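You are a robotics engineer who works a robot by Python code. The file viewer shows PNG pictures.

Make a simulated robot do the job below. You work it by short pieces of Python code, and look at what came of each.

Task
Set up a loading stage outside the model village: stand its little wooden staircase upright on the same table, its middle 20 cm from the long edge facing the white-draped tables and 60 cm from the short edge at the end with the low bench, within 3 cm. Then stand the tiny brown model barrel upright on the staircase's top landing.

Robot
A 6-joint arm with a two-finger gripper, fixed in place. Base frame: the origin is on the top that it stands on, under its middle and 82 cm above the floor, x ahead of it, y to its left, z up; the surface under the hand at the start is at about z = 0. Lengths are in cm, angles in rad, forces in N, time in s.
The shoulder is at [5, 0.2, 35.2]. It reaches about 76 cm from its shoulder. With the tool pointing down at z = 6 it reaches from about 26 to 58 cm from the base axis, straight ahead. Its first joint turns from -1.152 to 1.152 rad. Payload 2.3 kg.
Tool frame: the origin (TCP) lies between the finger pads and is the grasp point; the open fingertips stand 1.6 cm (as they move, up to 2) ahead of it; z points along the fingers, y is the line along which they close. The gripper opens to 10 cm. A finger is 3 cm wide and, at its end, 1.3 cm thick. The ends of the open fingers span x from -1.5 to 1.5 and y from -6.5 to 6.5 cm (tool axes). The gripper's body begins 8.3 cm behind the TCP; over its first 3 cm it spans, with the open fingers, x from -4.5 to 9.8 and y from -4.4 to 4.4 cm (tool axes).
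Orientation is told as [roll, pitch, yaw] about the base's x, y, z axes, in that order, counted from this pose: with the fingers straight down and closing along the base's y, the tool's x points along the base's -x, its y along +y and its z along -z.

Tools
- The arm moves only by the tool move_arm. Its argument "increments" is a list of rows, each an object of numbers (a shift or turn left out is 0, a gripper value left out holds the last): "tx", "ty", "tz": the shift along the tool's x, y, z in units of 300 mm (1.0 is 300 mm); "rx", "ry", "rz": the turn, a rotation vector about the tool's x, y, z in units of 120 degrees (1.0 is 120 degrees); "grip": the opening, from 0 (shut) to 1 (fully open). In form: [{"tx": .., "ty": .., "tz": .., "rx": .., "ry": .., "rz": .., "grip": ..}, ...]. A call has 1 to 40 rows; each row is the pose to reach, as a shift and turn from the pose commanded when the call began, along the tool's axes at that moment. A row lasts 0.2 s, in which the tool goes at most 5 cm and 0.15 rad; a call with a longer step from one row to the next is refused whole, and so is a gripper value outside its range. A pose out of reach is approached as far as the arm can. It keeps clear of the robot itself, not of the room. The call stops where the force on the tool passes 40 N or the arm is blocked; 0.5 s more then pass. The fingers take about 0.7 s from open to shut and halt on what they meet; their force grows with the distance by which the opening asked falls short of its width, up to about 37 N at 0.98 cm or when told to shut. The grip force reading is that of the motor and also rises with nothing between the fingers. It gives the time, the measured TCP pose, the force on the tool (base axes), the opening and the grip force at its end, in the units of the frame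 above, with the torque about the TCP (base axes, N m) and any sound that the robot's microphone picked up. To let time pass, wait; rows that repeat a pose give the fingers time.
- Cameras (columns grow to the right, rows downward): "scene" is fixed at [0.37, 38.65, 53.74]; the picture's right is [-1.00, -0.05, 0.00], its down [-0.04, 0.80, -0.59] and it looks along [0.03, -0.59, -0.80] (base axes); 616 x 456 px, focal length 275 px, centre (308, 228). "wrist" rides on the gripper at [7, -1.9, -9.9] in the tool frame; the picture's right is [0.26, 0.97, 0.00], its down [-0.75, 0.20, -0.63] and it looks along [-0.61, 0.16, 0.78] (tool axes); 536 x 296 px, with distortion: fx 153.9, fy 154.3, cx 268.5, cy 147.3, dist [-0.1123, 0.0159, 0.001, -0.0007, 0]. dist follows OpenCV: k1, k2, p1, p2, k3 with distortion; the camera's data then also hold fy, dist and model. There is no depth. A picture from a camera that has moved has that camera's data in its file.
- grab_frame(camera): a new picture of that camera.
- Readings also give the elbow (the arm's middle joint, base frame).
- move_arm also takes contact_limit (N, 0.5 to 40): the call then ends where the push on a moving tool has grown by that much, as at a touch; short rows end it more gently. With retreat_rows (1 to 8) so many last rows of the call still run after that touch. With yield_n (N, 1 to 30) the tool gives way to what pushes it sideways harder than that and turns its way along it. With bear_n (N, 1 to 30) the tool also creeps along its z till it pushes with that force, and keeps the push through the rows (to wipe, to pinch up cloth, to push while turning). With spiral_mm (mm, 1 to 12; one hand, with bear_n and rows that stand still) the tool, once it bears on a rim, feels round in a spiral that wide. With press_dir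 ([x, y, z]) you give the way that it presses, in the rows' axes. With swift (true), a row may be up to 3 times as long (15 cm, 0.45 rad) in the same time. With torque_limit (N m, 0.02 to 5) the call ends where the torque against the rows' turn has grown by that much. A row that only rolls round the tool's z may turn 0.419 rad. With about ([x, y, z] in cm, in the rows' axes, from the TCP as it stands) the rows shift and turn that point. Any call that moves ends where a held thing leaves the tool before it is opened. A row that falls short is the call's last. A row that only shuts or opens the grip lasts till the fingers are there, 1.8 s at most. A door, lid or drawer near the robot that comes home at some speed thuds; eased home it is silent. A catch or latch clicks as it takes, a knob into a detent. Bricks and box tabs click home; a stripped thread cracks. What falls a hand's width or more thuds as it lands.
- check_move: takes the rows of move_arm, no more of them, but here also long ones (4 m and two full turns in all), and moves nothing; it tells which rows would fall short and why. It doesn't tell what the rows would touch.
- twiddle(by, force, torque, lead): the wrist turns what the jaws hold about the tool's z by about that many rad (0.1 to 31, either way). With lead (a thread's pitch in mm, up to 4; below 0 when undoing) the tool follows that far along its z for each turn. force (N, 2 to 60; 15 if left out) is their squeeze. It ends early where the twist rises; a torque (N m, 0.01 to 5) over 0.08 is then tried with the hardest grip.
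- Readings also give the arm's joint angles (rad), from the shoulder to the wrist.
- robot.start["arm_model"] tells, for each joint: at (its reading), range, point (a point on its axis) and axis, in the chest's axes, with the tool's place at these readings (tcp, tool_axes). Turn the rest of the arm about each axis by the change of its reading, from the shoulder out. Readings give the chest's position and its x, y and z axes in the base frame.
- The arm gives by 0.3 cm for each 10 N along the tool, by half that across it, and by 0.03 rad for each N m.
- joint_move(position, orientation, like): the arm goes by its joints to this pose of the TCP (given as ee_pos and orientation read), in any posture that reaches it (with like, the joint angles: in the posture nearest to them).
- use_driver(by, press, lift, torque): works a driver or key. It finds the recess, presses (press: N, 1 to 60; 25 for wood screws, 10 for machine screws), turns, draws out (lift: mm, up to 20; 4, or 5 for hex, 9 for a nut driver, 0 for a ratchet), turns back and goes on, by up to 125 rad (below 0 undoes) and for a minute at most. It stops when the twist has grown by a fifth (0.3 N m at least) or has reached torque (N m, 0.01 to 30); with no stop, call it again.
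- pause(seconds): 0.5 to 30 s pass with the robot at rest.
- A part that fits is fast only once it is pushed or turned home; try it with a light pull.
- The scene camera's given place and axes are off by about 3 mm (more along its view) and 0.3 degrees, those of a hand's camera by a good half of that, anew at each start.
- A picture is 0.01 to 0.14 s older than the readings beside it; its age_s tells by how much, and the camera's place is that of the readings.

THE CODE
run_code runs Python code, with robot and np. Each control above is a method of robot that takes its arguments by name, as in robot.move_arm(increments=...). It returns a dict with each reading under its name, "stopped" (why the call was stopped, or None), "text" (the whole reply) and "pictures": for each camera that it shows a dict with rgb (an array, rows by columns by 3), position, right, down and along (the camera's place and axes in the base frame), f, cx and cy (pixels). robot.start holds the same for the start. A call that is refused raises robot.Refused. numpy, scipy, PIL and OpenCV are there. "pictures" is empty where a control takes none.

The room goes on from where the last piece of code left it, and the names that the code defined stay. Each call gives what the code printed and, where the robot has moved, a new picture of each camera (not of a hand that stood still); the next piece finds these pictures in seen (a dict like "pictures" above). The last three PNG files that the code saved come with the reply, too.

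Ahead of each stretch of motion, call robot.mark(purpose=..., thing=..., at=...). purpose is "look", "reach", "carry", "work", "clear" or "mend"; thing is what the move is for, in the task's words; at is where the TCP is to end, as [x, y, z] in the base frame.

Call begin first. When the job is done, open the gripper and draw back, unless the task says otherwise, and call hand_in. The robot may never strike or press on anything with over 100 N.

Request:
begin()

```text
The code runs in /workdir/runs/start0.
clock: 0.0
ee_pos: [38.68, 1.7, 23.28]
orientation: [0.0, -0.001, 0.0]
contact_force: [-0.2, -0.4, 0.0]
ft_torque: [0.02, 0.04, -0.06]
finger_gap: 10.02
gripper_force: 0.1
joint angles: [-0.045, 0.452, 0.0, 1.946, 0.0, 0.744, 0.045]
elbow: [20.39, 0.82, 60.74]
chest position: [-0.02, 0.05, 35.11]
chest axes: [[1.0, -0.0004, 0.0], [0.0004, 1.0, 0.0], [0.0, 0.0, 1.0]]
at 0 s; pictures: scene, wrist
```

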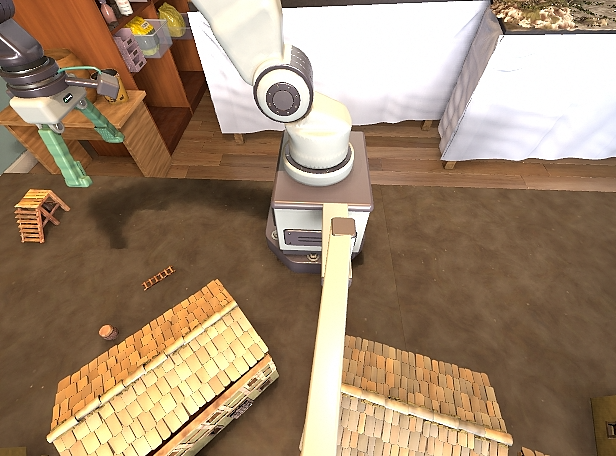

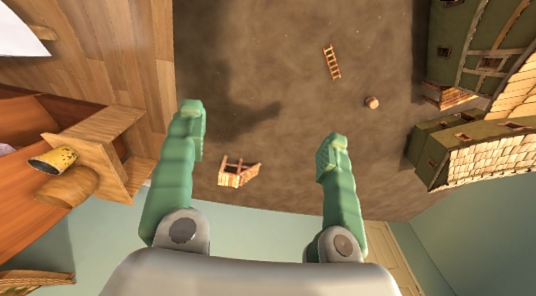

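```python
from PIL import Image
import cv2, json
s=robot.start
print(s.keys())
for k,v in s.items():
    if k!='pictures': print(k,v)
for c,p in s['pictures'].items():
    print(c,{k:(v if k!='rgb' else v.shape) for k,v in p.items()})
def up(rgb,box,sc,name):
    x0,y0,x1,y1=box
    im=Image.fromarray(rgb).crop(box).resize(((x1-x0)*sc,(y1-y0)*sc),Image.LANCZOS)
    im.save(name)
S0=s['pictures']['scene'];W0=s['pictures']['wrist']
up(S0['rgb'],(0,0,616,456),2,'s.png')
up(W0['rgb'],(0,0,536,296),3,'w.png')
up(S0['rgb'],(0,160,200,360),5,'s2.png')
```

```text
dict_keys(['stopped', 'text', 'clock', 'ee_pos', 'orientation', 'contact_force', 'ft_torque', 'finger_gap', 'gripper_force', 'joint angles', 'elbow', 'chest position', 'chest axes', 'pictures', 'arm_model'])
stopped None
text clock: 0.0
ee_pos: [38.68, 1.7, 23.28]
orientation: [0.0, -0.001, 0.0]
contact_force: [-0.2, -0.4, 0.0]
ft_torque: [0.02, 0.04, -0.06]
finger_gap: 10.02
gripper_force: 0.1
joint angles: [-0.045, 0.452, 0.0, 1.946, 0.0, 0.744, 0.045]
elbow: [20.39, 0.82, 60.74]
chest position: [-0.02, 0.05, 35.11]
chest axes: [[1.0, -0.0004, 0.0], [0.0004, 1.0, 0.0], [0.0, 0.0, 1.0]]
clock 0.0
ee_pos [38.68, 1.7, 23.28]
orientation [0.0, -0.001, 0.0]
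contact_force [-0.2, -0.4, 0.0]
ft_torque [0.02, 0.04, -0.06]
finger_gap 10.02
gripper_force 0.1
joint angles [-0.045, 0.452, 0.0, 1.946, 0.0, 0.744, 0.045]
elbow [20.39, 0.82, 60.74]
chest position [-0.02, 0.05, 35.11]
chest axes [[1.0, -0.0004, 0.0], [0.0004, 1.0, 0.0], [0.0, 0.0, 1.0]]
arm_model {'at': [-0.04573, 0.45274, 0.0, 1.94622, 0.0, 0.74264, 0.04608], 'range': [[-1.11701, 1.11701], [-1.46608, 2.05949], [0.0, 0.0], [0.03491, 2.56563], [-2.86234, 2.86234], [-2.00713, 2.00713], [-3.00197, 3.00197]], 'point': [[0.0, 0.0, -11.2], [4.99, 0.23, 0.0], [8.89, 0.41, 8.01], [20.31, 0.93, 25.57], [27.48, 1.26, 21.6], [38.65, 1.77, 9.43], [38.65, 1.77, 3.13]], 'axis': [[0.0, 0.0, -1.0], [-0.0457, 0.999, 0.0], [0.0, 0.0, 0.0], [-0.0457, 0.999, 0.0], [0.6756, 0.0309, -0.7367], [-0.0457, 0.999, 0.0], [0.0, 0.0, -1.0]], 'slides': [False, False, False, False, False, False, False], 'tcp': [38.65, 1.77, -11.87], 'tool_axes': [[-1.0, 0.0003, 0.0], [0.0003, 1.0, 0.0], [0.0, 0.0, -1.0]]}
scene {'position': array([ 0.37, 38.65, 53.74]), 'right': array([-0.9989, -0.0477,  0.    ]), 'down': array([-0.0384,  0.8039, -0.5935]), 'along': array([ 0.0283, -0.5929, -0.8048]), 'f': 275.0, 'cx': 308.0, 'cy': 228.0, 'age_s': 0.047, 'rgb': (456, 616, 3)}
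wrist {'position': array([31.61, -0.15, 33.28]), 'right': array([-2.562e-01,  9.667e-01,  5.000e-04]), 'down': array([0.7509, 0.1987, 0.6299]), 'along': array([ 0.6087,  0.1618, -0.7767]), 'f': 153.9, 'cx': 268.5, 'cy': 147.3, 'fy': 154.3, 'dist': array([-0.1123,  0.0159,  0.001 , -0.0007,  0.    ]), 'model': 'radial', 'age_s': 0.026, 'rgb': (296, 536, 3)}
at 0 s; pictures: s.png, w.png, s2.png
```

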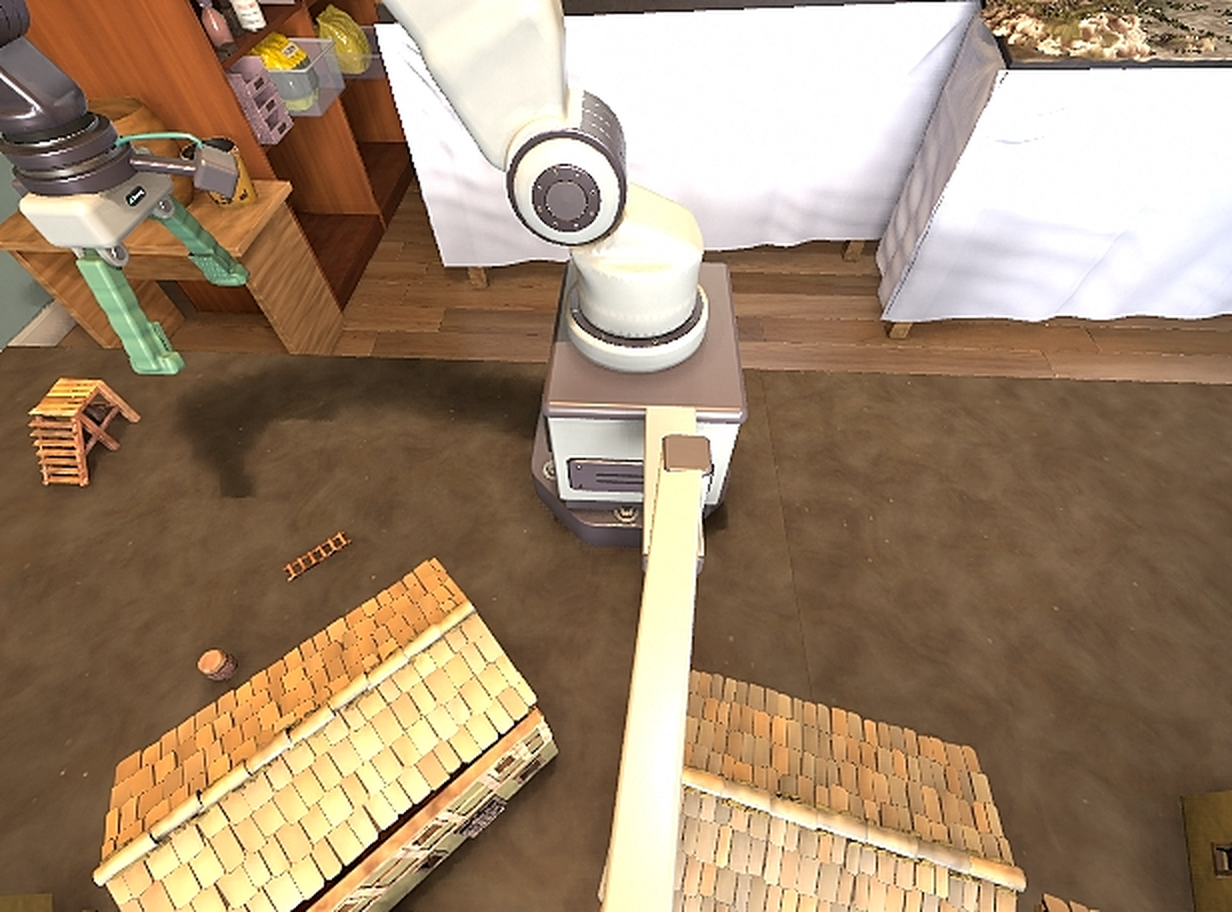

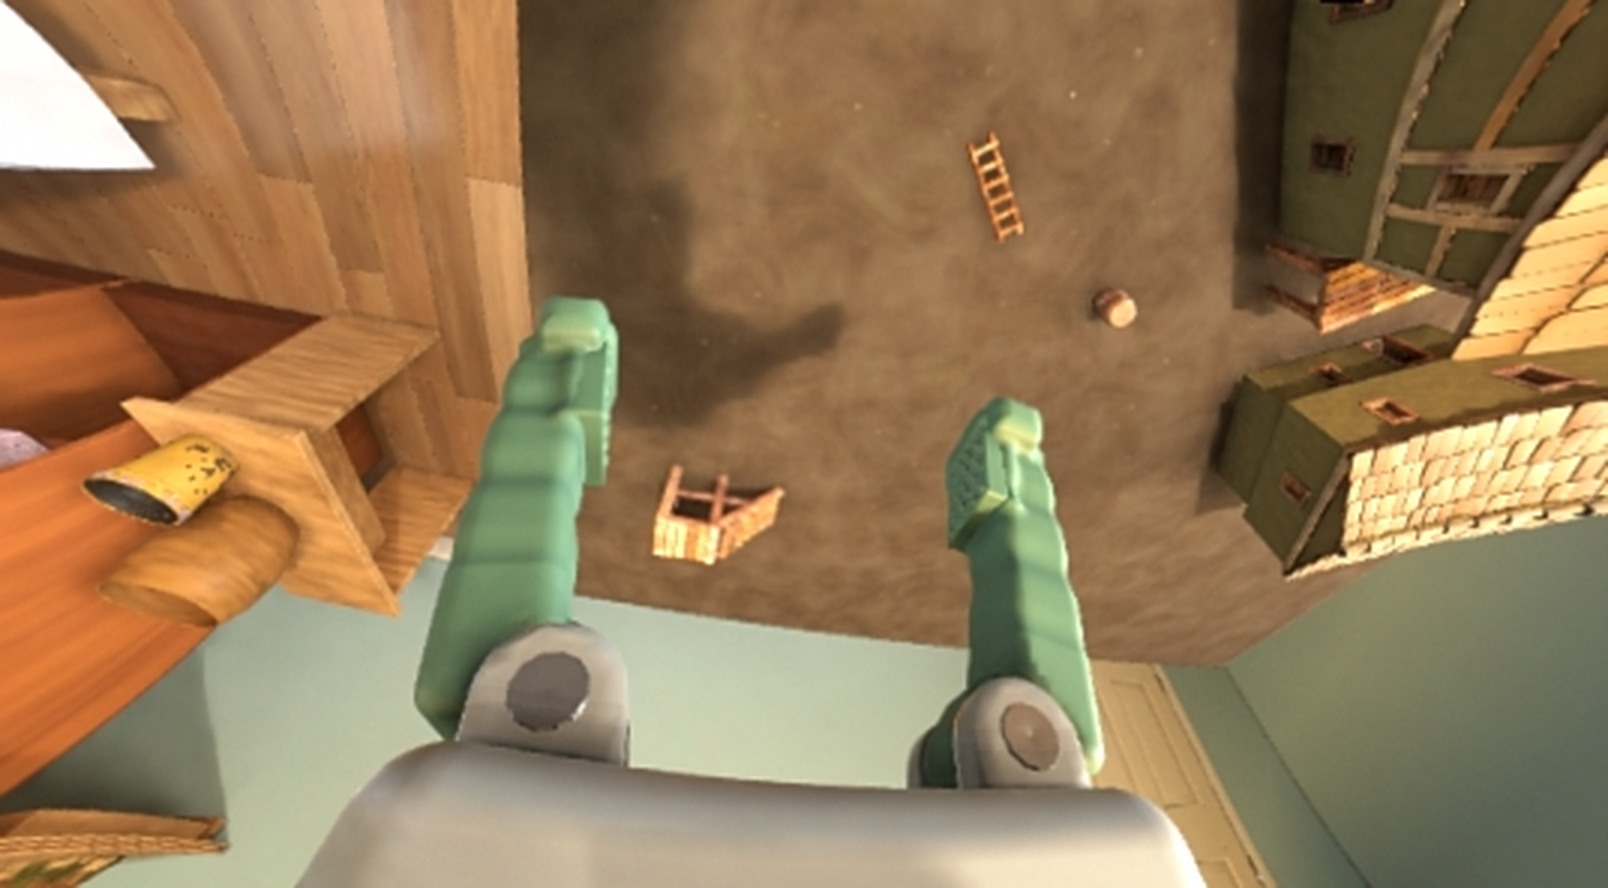

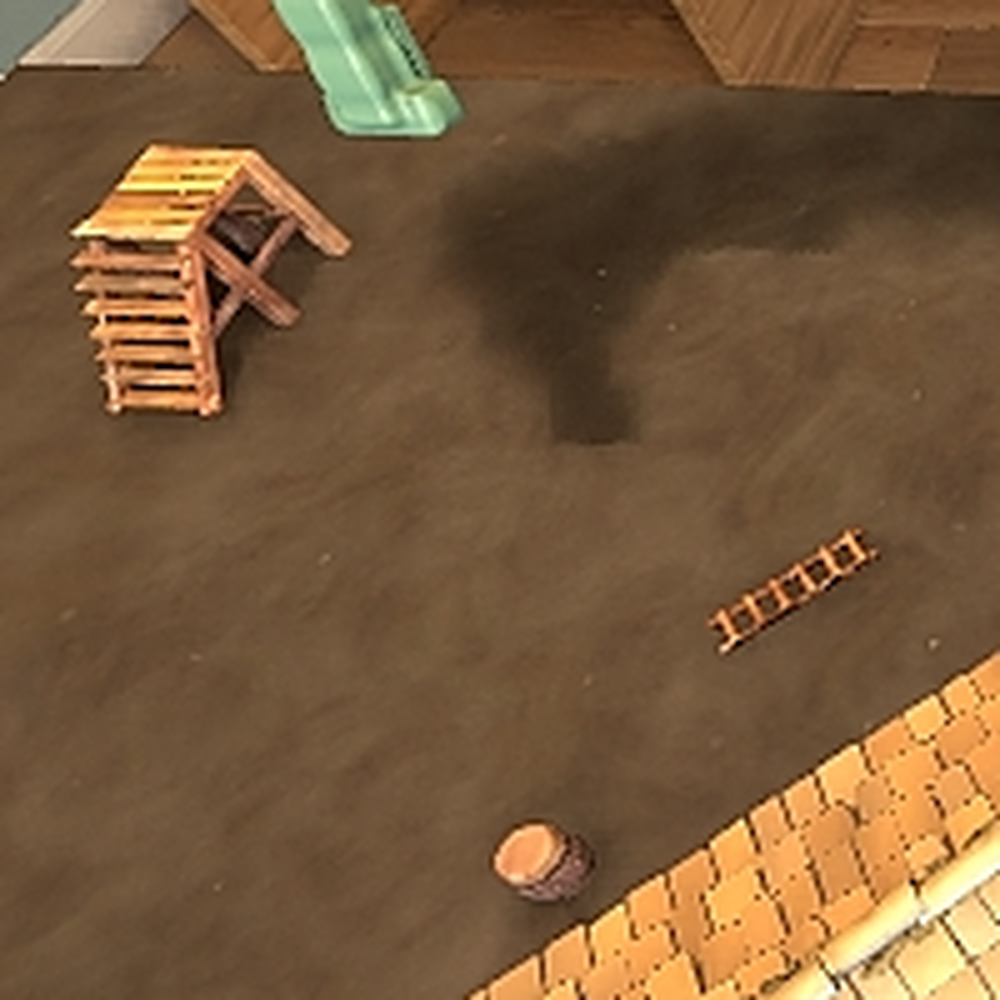

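```python
def ray(P,u,v):
    if 'dist' in P and P['dist'] is not None:
        K=np.array([[P['f'],0,P['cx']],[0,P.get('fy',P['f']),P['cy']],[0,0,1]])
        n=cv2.undistortPointsIter(np.array([[[u,v]]],float),K,np.array(P['dist']),None,None,(cv2.TERM_CRITERIA_COUNT|cv2.TERM_CRITERIA_EPS,200,1e-10))[0,0]
    else:
        n=[(u-P['cx'])/P['f'],(v-P['cy'])/P['f']]
    d=n[0]*np.array(P['right'])+n[1]*np.array(P['down'])+np.array(P['along'])
    return np.array(P['position'],float),d/np.linalg.norm(d)
def onz(P,u,v,z=0):
    o,d=ray(P,u,v); return o+d*(z-o[2])/d[2]
def proj(P,X):
    X=np.atleast_2d(np.array(X,float))-np.array(P['position'])
    x=X@np.array(P['right']);y=X@np.array(P['down']);z=X@np.array(P['along'])
    a=x/z;b=y/z
    if 'dist' in P and P['dist'] is not None:
        k1,k2,p1,p2,k3=P['dist'];r2=a*a+b*b;f=1+k1*r2+k2*r2**2+k3*r2**3
        a,b=a*f+2*p1*a*b+p2*(r2+2*a*a),b*f+p1*(r2+2*b*b)+2*p2*a*b
    return np.stack([P['cx']+P['f']*a,P['cy']+P.get('fy',P['f'])*b],1)
def tri(obs):
    A=np.zeros((3,3));b=np.zeros(3);rs=[]
    for P,u,v in obs:
        o,d=ray(P,u,v);M=np.eye(3)-np.outer(d,d);A+=M;b+=M@o;rs.append((o,M))
    X=np.linalg.solve(A,b)
    return X,[round(float(np.linalg.norm(M@(X-o))),2) for o,M in rs]
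np.set_printoptions(precision=2,suppress=True)
def grid(P,box,sc,name,step=10,pts=None):
    from PIL import ImageDraw
    x0,y0,x1,y1=box
    im=Image.fromarray(P['rgb']).crop(box).resize(((x1-x0)*sc,(y1-y0)*sc),Image.BICUBIC)
    d=ImageDraw.Draw(im)
    for u in range((x0//step+1)*step,x1,step):
        X=(u-x0+0.5)*sc; d.line([(X,0),(X,8)],fill=(0,255,255)); d.text((X+2,8),str(u),fill=(0,255,255))
    for v in range((y0//step+1)*step,y1,step):
        Y=(v-y0+0.5)*sc; d.line([(0,Y),(8,Y)],fill=(0,255,255)); d.text((10,Y-5),str(v),fill=(0,255,255))
    if pts is not None:
        for u,v in pts:
            X=(u-x0+0.5)*sc;Y=(v-y0+0.5)*sc;d.ellipse([X-2,Y-2,X+2,Y+2],outline=(0,255,0),fill=(0,0,255))
    im.save(name)
print('long edge scene')
for u,v in [(6,173),(60,175),(150,177.5),(260,181),(400,185),(600,191)]: print(onz(S0,u,v))
print('long edge wrist')
for u,v in [(173,5),(174,60),(176,100)]: print(onz(W0,u,v))
print('short edge wrist')
for u,v in [(194,198),(250,207),(320,215),(370,219.5),(408,222)]: print(onz(W0,u,v))
print('barrel',tri([(S0,106,331.5),(W0,373.5,103)]))
grid(S0,(0,165,90,255),11,'a.png')
grid(W0,(205,140,280,200),14,'b.png')
grid(W0,(140,170,440,240),5,'c.png')
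```

```text
long edge scene
[ 89.11 -16.28   0.  ]
[ 73.27 -16.21   0.  ]
[ 47.43 -16.43   0.  ]
[ 16.35 -16.51   0.  ]
[-22.26 -16.79   0.  ]
[-75.77 -17.07   0.  ]
long edge wrist
[ 31.2  -17.36   0.  ]
[ 40.64 -17.48   0.  ]
[ 49.51 -17.64   0.  ]
short edge wrist
[ 90.45 -15.34   0.  ]
[90.5   7.52  0.  ]
[90.02 39.7   0.  ]
[90.19 69.19  0.  ]
[90.41 98.76  0.  ]
barrel (array([37.79, 25.82,  2.15]), [0.09, 0.09])
at 0 s; pictures: a.png, b.png, c.png
```

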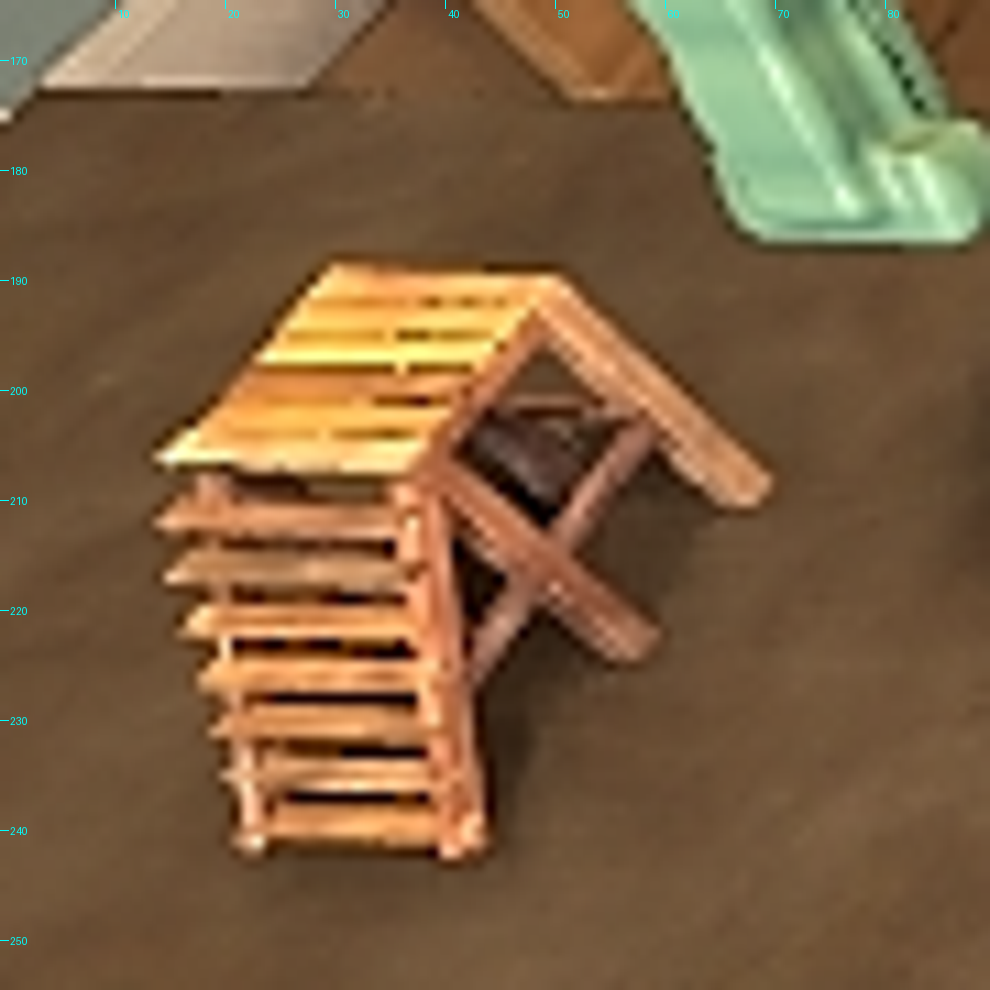

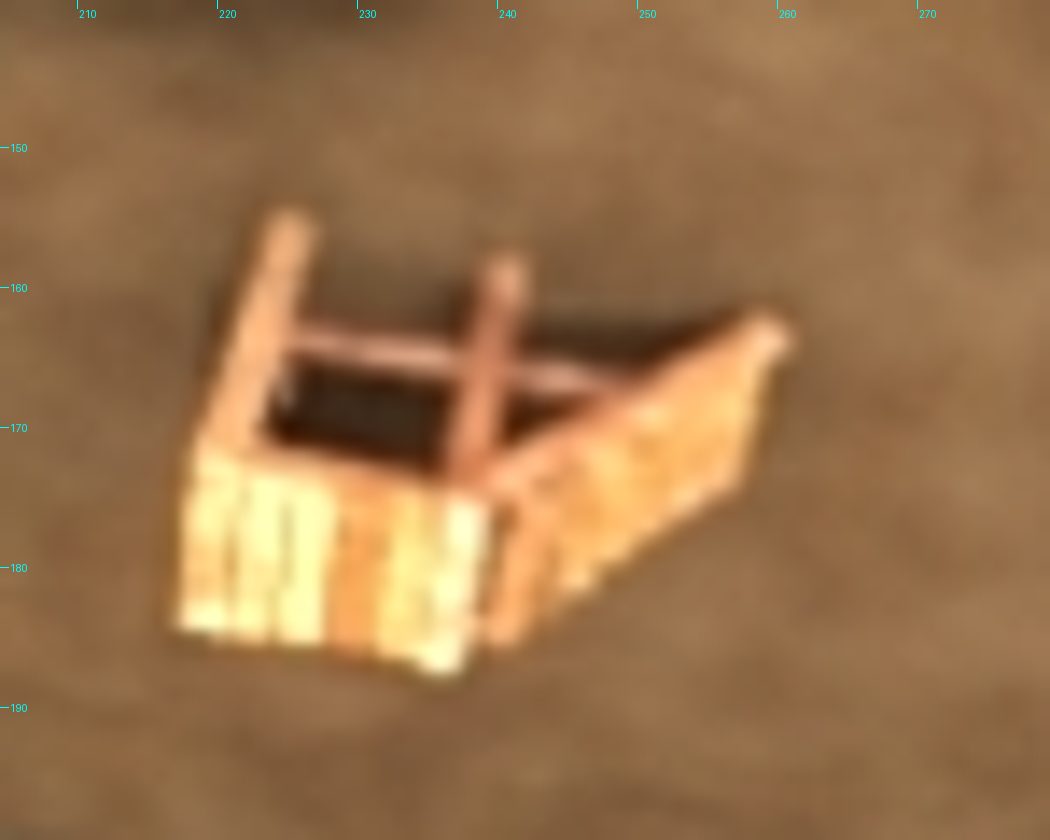

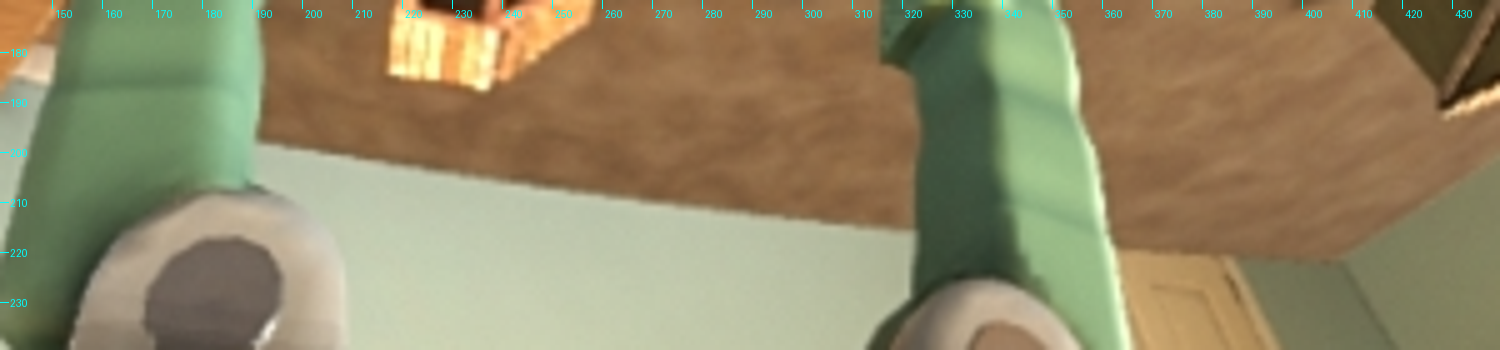

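```python
pts={'foot_back_near':((67.5,209.5),(225.3,155.3)),
'foot_mid_near':((57.5,223.5),(240.7,158.3)),
'foot_stair_near':((42.5,241),(259.5,162.5)),
'top_back_near':((50,189.7),(218.8,172)),
'top_back_far':((29.5,188.5),(217.2,184.3)),
'top_front_far':((13.8,206.3),(237,187.7)),
'top_front_near':((36.5,207.5),(239.3,175.3)),
'foot_stair_far':((22.5,241.5),(257,174))}
for k,(a,b) in pts.items(): print(k,*tri([(S0,*a),(W0,*b)]))
grid(S0,(135,258,185,298),20,'a.png')
grid(W0,(310,35,390,120),11,'b.png')
grid(S0,(90,315,130,350),22,'c.png')
```

```text
foot_back_near [65.24 -4.85 -1.27] [0.12, 0.12]
foot_mid_near [64.96 -0.1  -1.05] [0.07, 0.07]
foot_stair_near [64.4   5.72 -0.19] [0.08, 0.08]
top_back_near [64.75 -5.13  5.84] [0.01, 0.01]
top_back_far [70.07 -5.31  5.89] [0.1, 0.1]
top_front_far [69.81  0.48  6.05] [0.13, 0.13]
top_front_near [64.63  0.4   5.74] [0.04, 0.04]
foot_stair_far [69.38  6.02 -0.17] [0.16, 0.16]
at 0 s; pictures: a.png, b.png, c.png
```

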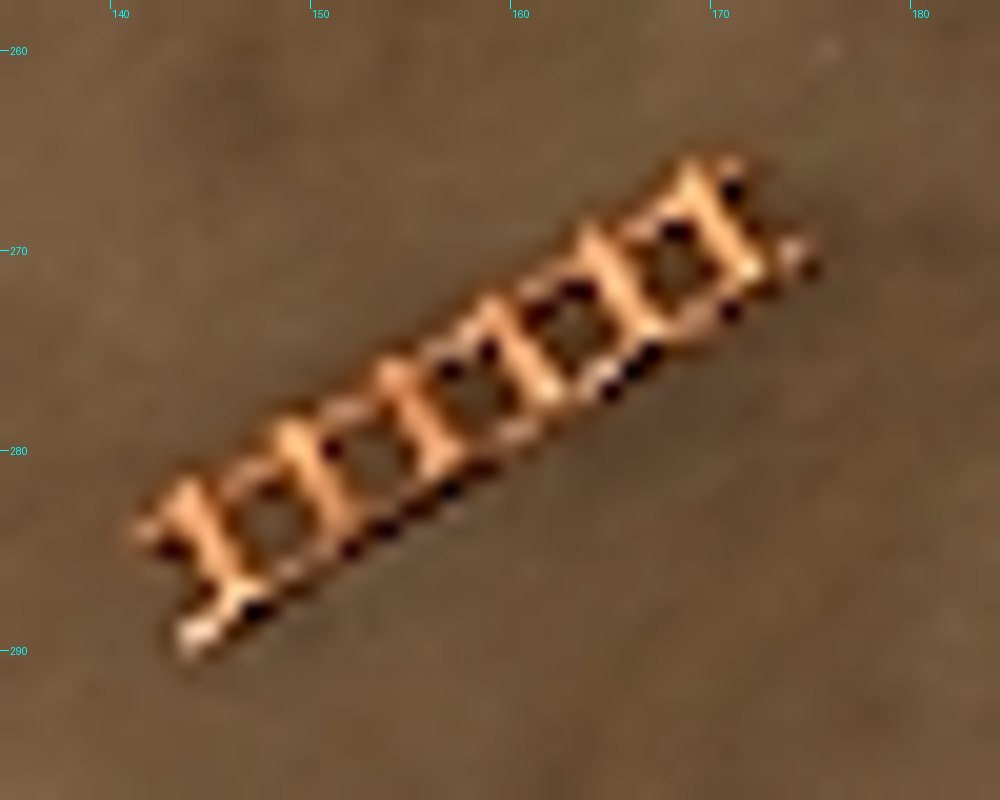

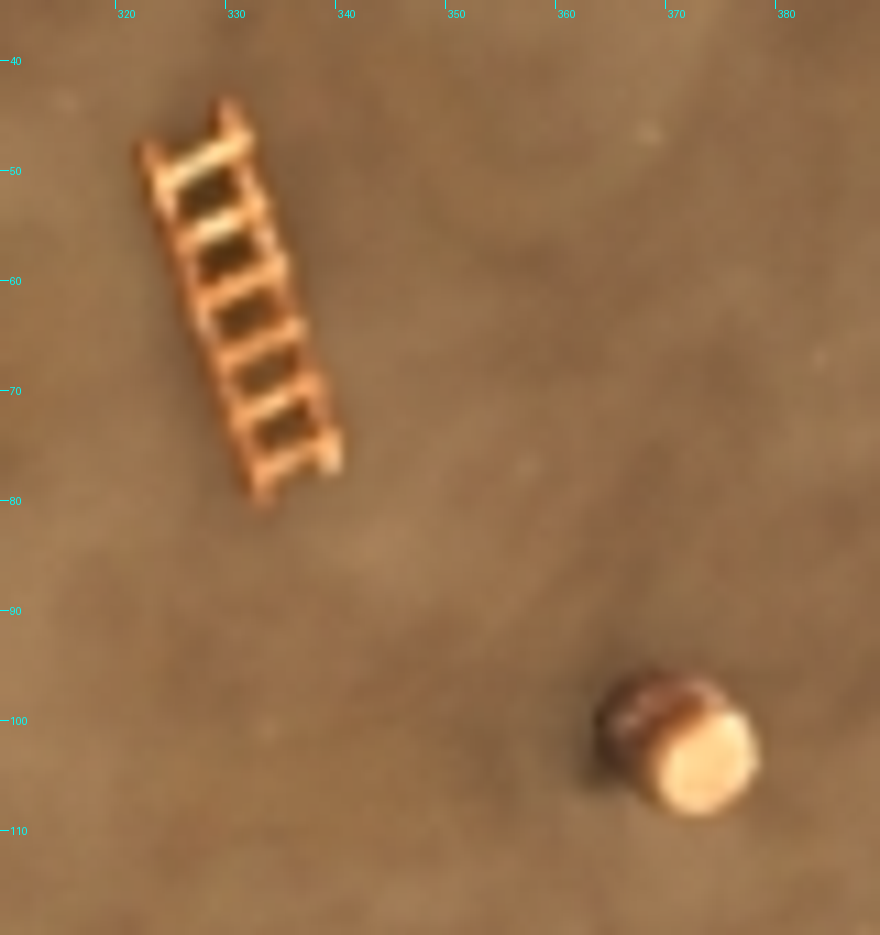

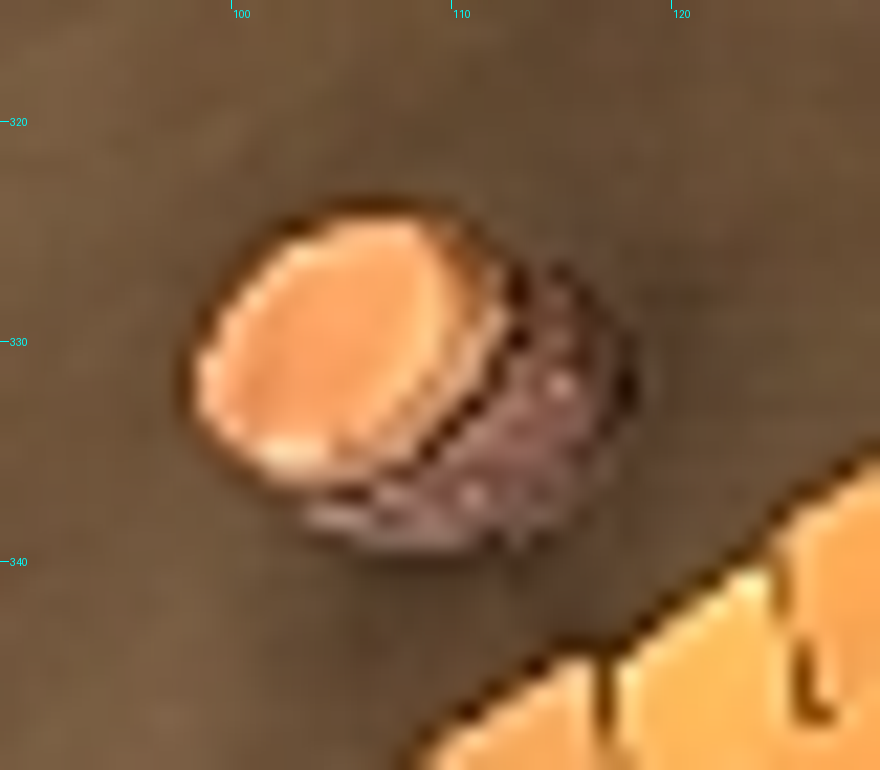

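```python
from scipy.spatial.transform import Rotation as Rot, Slerp
for a,b in [((170.8,265.8),(322.8,48.3)),((174.3,270),(330,44.3)),((141.7,284),(333.3,79.5)),((144.2,289.3),(339.7,76.7)),((105,330.2),(373.7,103.8))]:
    print(*tri([(S0,*a),(W0,*b)]))
R0=np.array([[-1,0,0],[0,1,0],[0,0,-1]],float)
def Rof(o): return Rot.from_euler('xyz',o).as_matrix()@R0
cmd={'p':np.array(s['ee_pos'],float),'R':Rof(s['orientation']),'g':1.0}
def row(p,R,g=None,base=None):
    b=base or cmd
    t=b['R'].T@(np.array(p,float)-b['p'])/30
    r=Rot.from_matrix(b['R'].T@R).as_rotvec()/np.radians(120)
    d=dict(tx=t[0],ty=t[1],tz=t[2],rx=r[0],ry=r[1],rz=r[2])
    if g is not None:d['grip']=g
    return {k:float(v) for k,v in d.items()}
def Rz(a): return Rot.from_euler('z',a,degrees=True).as_matrix()
def Ry(a): return Rot.from_euler('y',a,degrees=True).as_matrix()
def Rx(a): return Rot.from_euler('x',a,degrees=True).as_matrix()
def Rg(th,yaw=0): return Rz(yaw)@Ry(-th)@Rz(-90)@R0
print(Rg(30))
for th in [22,24,26,28,30,33]:
    r=robot.check_move(increments=[row([67.4,-2.4,5.2],Rg(th))])
    print(th,r['text'])
```

```text
[31.72 10.75  0.05] [0.26, 0.26]
[30.62 11.75  0.07] [0.23, 0.23]
[36.41 15.4   0.1 ] [0.15, 0.15]
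[35.47 16.5  -0.  ] [0.15, 0.15]
[37.85 25.69  2.49] [0.07, 0.07]
[[-0.    0.87  0.5 ]
 [ 1.    0.    0.  ]
 [-0.    0.5  -0.87]]
22 would fall short: row 1 (row 1: the arm is stretched; short by 1.5 cm and 0.07 rad; no clear posture reaches the last pose from here; it does with the tool turned by [0.0, -0.524, 0.0] rad about the base axes)
24 would fall short: row 1 (row 1: the arm is stretched; short by 0.7 cm and 0.035 rad; no clear posture reaches the last pose from here; it does with the tool turned by [0.0, -0.524, 0.0] rad about the base axes)
26 every row is in reach
28 every row is in reach
30 every row is in reach
33 every row is in reach
at 0 s; pictures: scene, wrist
```

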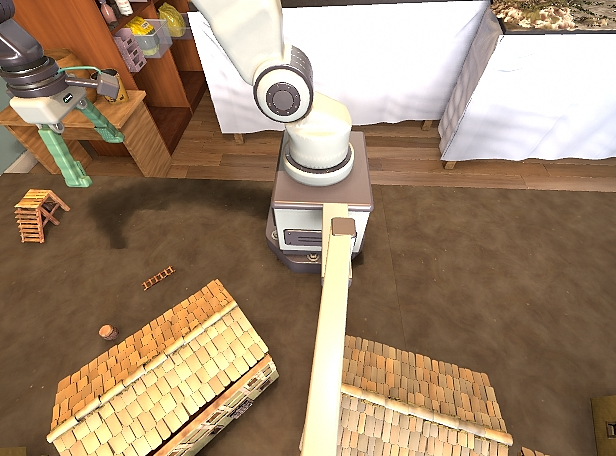

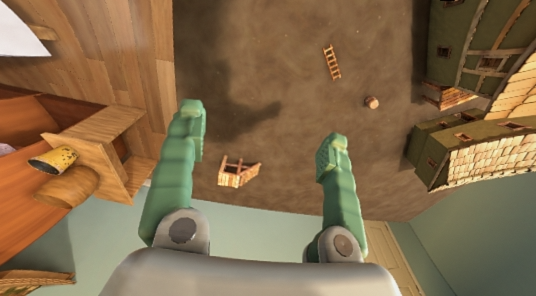

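```python
for k,(a,b) in pts.items():
    if 'foot' in k: print(k,onz(S0,*a,0.1),onz(W0,*b,0.1))
from scipy.interpolate import PchipInterpolator
def plan(wps,g=None,vmax=3.8,wmax=0.135,ease=True):
    # wps: list of (p,R); smooth path through them from the commanded pose
    P=[cmd['p']]+[np.array(w[0],float) for w in wps];Rs=[cmd['R']]+[w[1] for w in wps]
    L=[0]
    for i in range(1,len(P)):
        L.append(L[-1]+max(np.linalg.norm(P[i]-P[i-1])/vmax,Rot.from_matrix(Rs[i-1].T@Rs[i]).magnitude()/wmax,1e-3))
    L=np.array(L);f=PchipInterpolator(L,np.array(P)) if len(P)>2 else (lambda t:P[0]+(P[1]-P[0])*t/L[-1])
    sl=Slerp(L,Rot.from_matrix(np.array(Rs)))
    n=max(1,int(np.ceil(L[-1])))+(2 if ease else 0)
    while True:
        w=np.ones(n)
        if ease and n>=4: w[0]=w[-1]=0.35;w[1]=min(w[1],0.75);w[-2]=min(w[-2],0.7)
        ts=np.minimum(np.cumsum(w)/w.sum()*L[-1],L[-1])
        ps=[cmd['p']]+[f(t) for t in ts];rs=[cmd['R']]+[sl(t).as_matrix() for t in ts]
        if all(np.linalg.norm(ps[i+1]-ps[i])<4.8 and Rot.from_matrix(rs[i].T@rs[i+1]).magnitude()<0.146 for i in range(n)):break
        n+=1
    g1=cmd['g'] if g is None else g
    rows=[row(ps[i+1],rs[i+1],None if g is None else g1) for i in range(n)]
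    return rows,ps[-1],rs[-1],g1
last=None
def run(pl,**kw):
    global last
    rows,p,R,g=pl
    r=robot.move_arm(increments=rows,**kw);last=r
    print(r['text'])
    if r['stopped']: cmd.update(p=np.array(r['ee_pos'],float),R=Rof(r['orientation']),g=g)
    else: cmd.update(p=np.array(p,float),R=R,g=g)
    return r
RG=Rg(28)
pre=np.array([66.8,-2.4,5.8])-9*RG[:,2]
pl=plan([(pre,RG)],g=0.85)
print(pre,len(pl[0]),robot.check_move(increments=pl[0])['text'])
robot.mark(purpose='reach',thing='little wooden staircase',at=[float(x) for x in pre])
r=run(pl)
W1=r['pictures']['wrist'];S1=r['pictures']['scene']
print({k:v for k,v in W1.items() if k!='rgb'})
up(W1['rgb'],(0,0,536,296),3,'w.png')
```

```text
foot_back_near [63.8 -3.8  0.1] [63.74 -4.68  0.1 ]
foot_mid_near [63.71  0.69  0.1 ] [63.75 -0.12  0.1 ]
foot_stair_near [64.19  5.88  0.1 ] [64.01  5.64  0.1 ]
foot_stair_far [68.77  6.24  0.1 ] [69.31  6.01  0.1 ]
[62.57 -2.4  13.75] 15 every row is in reach
clock: 3.4
ee_pos: [62.51, -2.35, 13.84]
orientation: [0.483, 0.0, -1.577]
contact_force: [0.1, -0.7, -0.7]
ft_torque: [0.01, 0.01, 0.01]
finger_gap: 8.48
gripper_force: 0.0
joint angles: [0.044, 1.094, 0.0, 1.183, 0.051, 0.38, 1.489]
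elbow: [32.53, -1.52, 46.8]
joints allow a turn about the tool's z of: [1.571, -4.363]
chest position: [-0.02, 0.05, 35.11]
chest axes: [[1.0, 0.0, 0.0], [0.0, 1.0, 0.0], [0.0, 0.0, 1.0]]
Traceback (most recent call last):
  File "code5", line 39, in <module>
    W1=r['pictures']['wrist'];S1=r['pictures']['scene']
       ~~~~~~~~~~~~~^^^^^^^^^
KeyError: 'wrist'
at 3 s; pictures: scene, wrist
```

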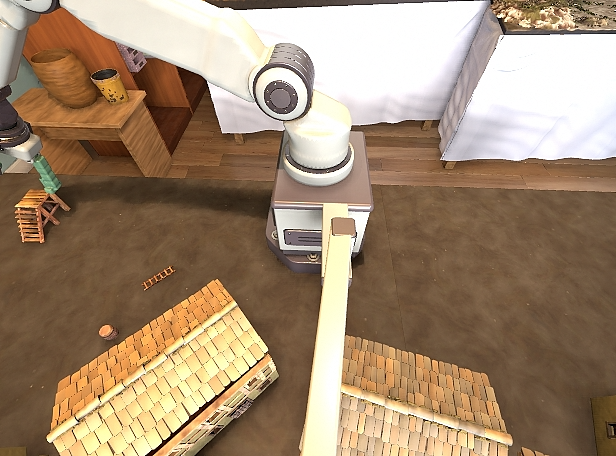

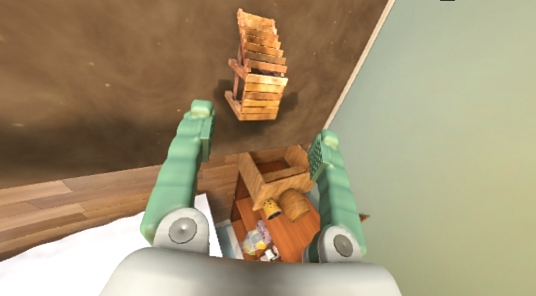

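```python
W1=seen['wrist'];S1=seen['scene']
print({k:v for k,v in W1.items() if k!='rgb'})
grid(W1,(205,0,310,130),8,'a.png')
grid(W1,(0,0,536,296),3,'w.png',step=20)
grid(S1,(0,120,110,255),8,'c.png')
```

```text
{'position': array([56.34,  4.61, 21.72]), 'right': array([0.86, 0.25, 0.45]), 'down': array([-0.12, -0.75,  0.65]), 'along': array([ 0.5 , -0.61, -0.61]), 'f': 153.9, 'cx': 268.5, 'cy': 147.3, 'fy': 154.3, 'dist': array([-0.11,  0.02,  0.  , -0.  ,  0.  ]), 'model': 'radial', 'age_s': 0.015}
at 3 s; pictures: a.png, w.png, c.png
```

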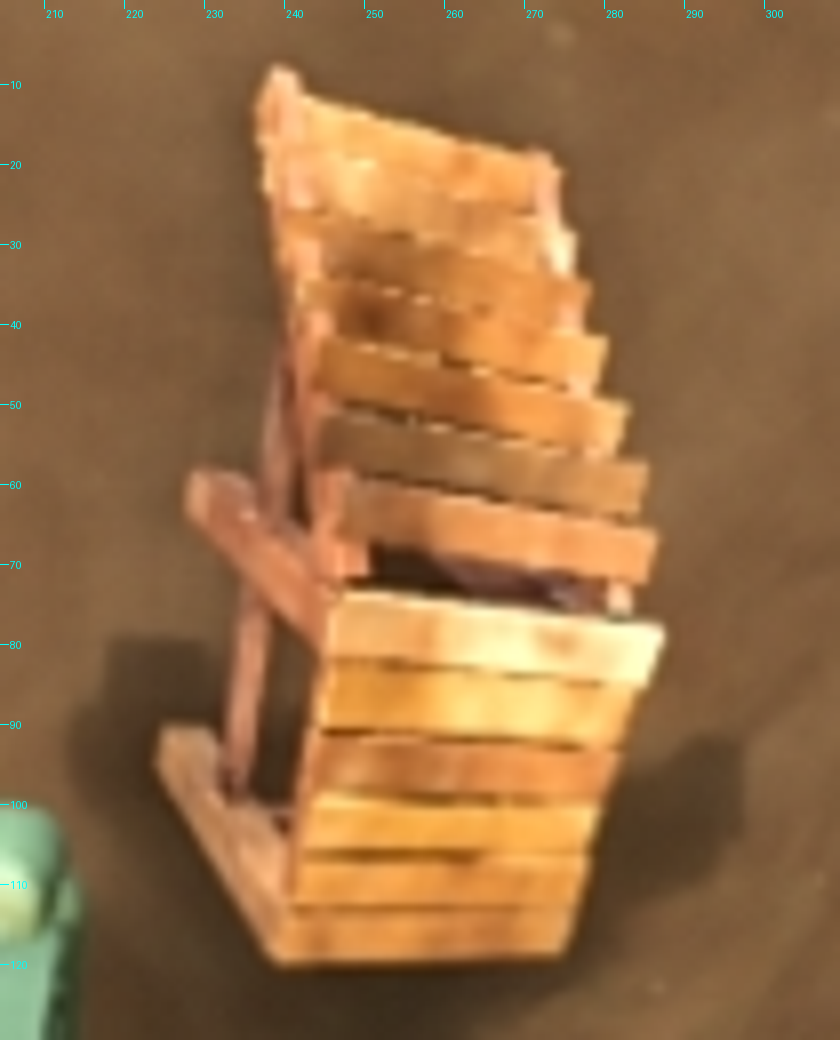

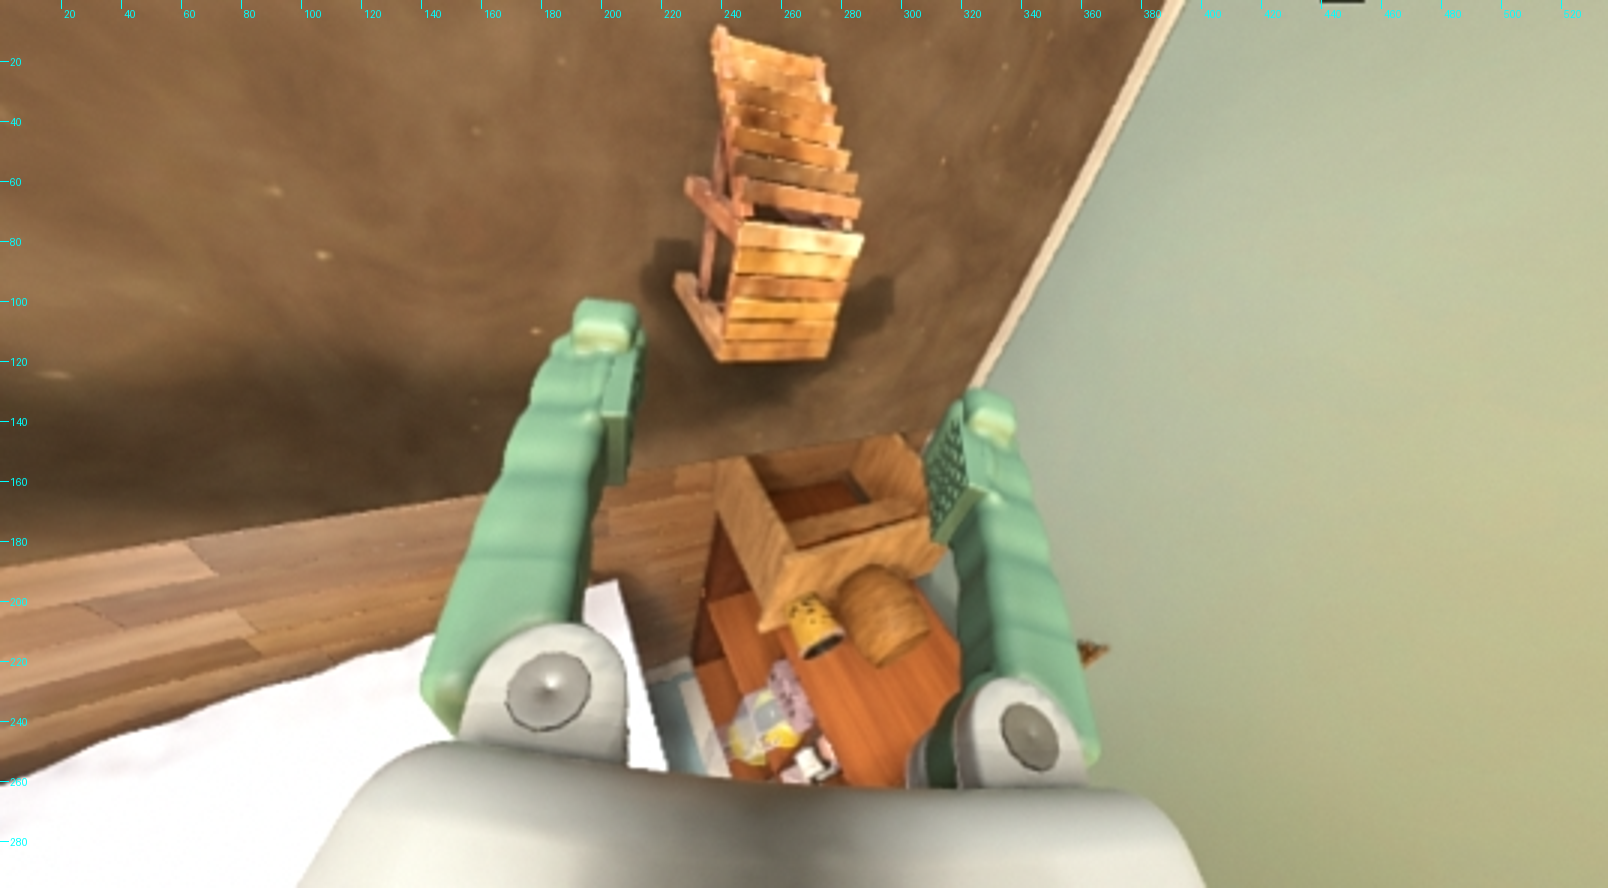

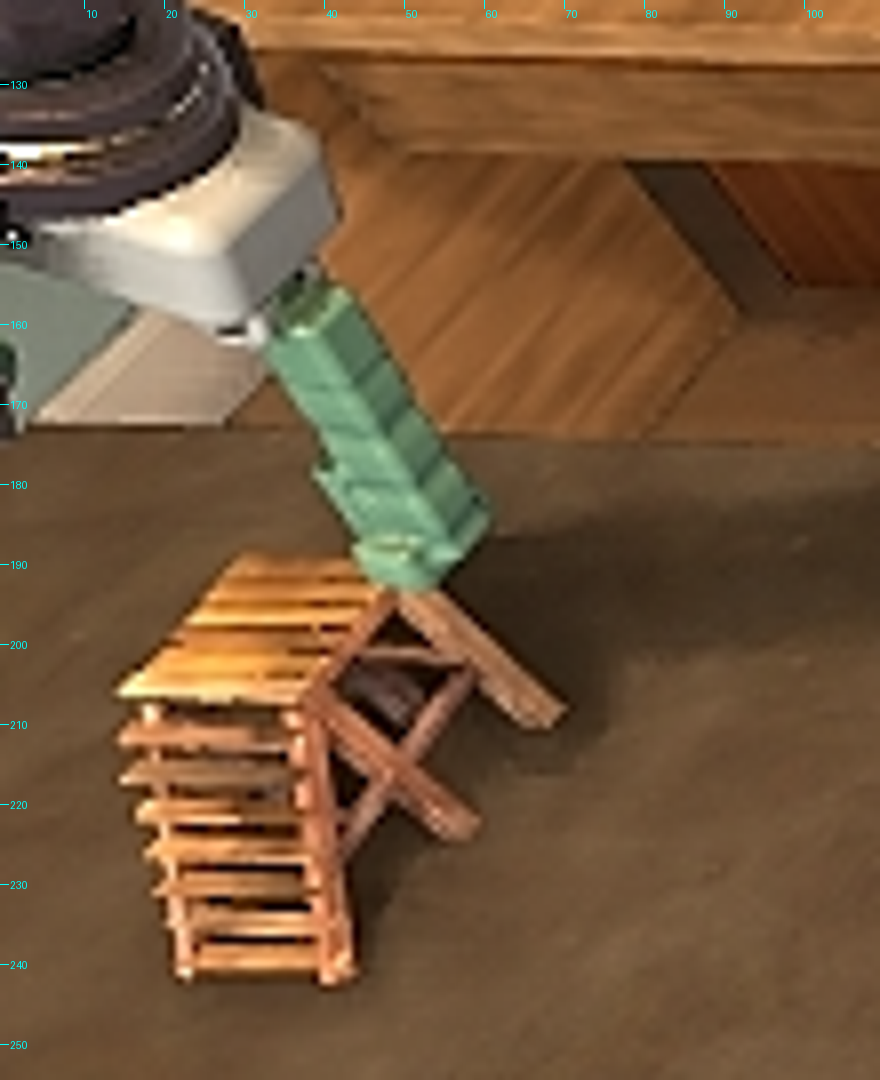

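```python
w1={'foot_back_near':(225,93),'foot_mid_near':(229,60.5),'top_back_near':(239.5,119.8),'top_back_far':(275,118.8),'top_front_far':(287.5,77.5),'top_front_near':(246,73.3),'foot_stair_near':(239.5,9),'foot_stair_far':(272.5,19)}
K={}
for k,c in w1.items():
    a,b=pts[k]
    K[k]=tri([(W0,*b),(W1,*c)])[0]
    print(k,*tri([(W0,*b),(W1,*c)]),'| all',*tri([(S0,*a),(W0,*b),(W1,*c)]),'| z0',onz(W1,*c,0))
print('long');[print(onz(W1,u,v)) for u,v in [(0,187.5),(60,179.5),(150,165.5),(240,152),(298,144.3)]]
print('short');[print(onz(W1,u,v)) for u,v in [(388.5,0),(358,60),(323,128)]]
line=[[68.3,-0.1,z] for z in np.arange(0,6,0.5)]+[[68.3,-4.7,z] for z in np.arange(0,6,0.5)]
grid(W1,(205,0,310,130),8,'a.png',pts=proj(W1,line))
grid(S0,(0,165,90,255),11,'b.png',pts=proj(S0,np.array(line)+[0,0.6,0]))
g=dict(W1);g['rgb']=(255*(W1['rgb']/255.)**0.5).astype(np.uint8)
grid(g,(215,50,300,125),12,'c.png')
```

```text
foot_back_near [62.75 -4.37  0.95] [0.21, 0.21] | all [63.22 -4.21  0.42] [0.68, 0.43, 0.44] | z0 [62.93 -4.56  0.  ]
foot_mid_near [62.75  0.06  1.02] [0.19, 0.19] | all [63.36  0.23  0.22] [0.58, 0.4, 0.45] | z0 [62.99  0.03  0.  ]
top_back_near [62.79 -4.76  7.33] [0.13, 0.13] | all [63.13 -4.64  7.01] [0.53, 0.29, 0.34] | z0 [65.94 -9.33  0.  ]
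top_back_far [67.83 -4.88  7.36] [0.24, 0.24] | all [68.45 -4.88  6.83] [0.47, 0.35, 0.41] | z0 [73.37 -9.37  0.  ]
top_front_far [67.38  0.65  7.74] [0.25, 0.25] | all [68.6   0.67  6.64] [0.38, 0.4, 0.47] | z0 [73.19 -1.18  0.  ]
top_front_near [62.59  0.5   7.39] [0.15, 0.15] | all [63.24  0.63  6.65] [0.51, 0.33, 0.43] | z0 [65.7  -1.39  0.  ]
foot_stair_near [63.14  5.72  0.95] [0.22, 0.22] | all [63.53  5.89  0.47] [0.29, 0.33, 0.27] | z0 [63.41  6.    0.  ]
foot_stair_far [66.69  5.74  2.37] [0.16, 0.16] | all [68.16  6.13  0.56] [0.37, 0.49, 0.48] | z0 [67.92  6.06  0.  ]
long
[ 34.83 -17.39   0.  ]
[ 39.   -17.57   0.  ]
[ 51.01 -17.38   0.  ]
[ 67.22 -17.21   0.  ]
[ 83.28 -17.4    0.  ]
short
[89.83 16.17  0.  ]
[89.62  4.98  0.  ]
[ 89.91 -12.6    0.  ]
at 3 s; pictures: a.png, b.png, c.png
```

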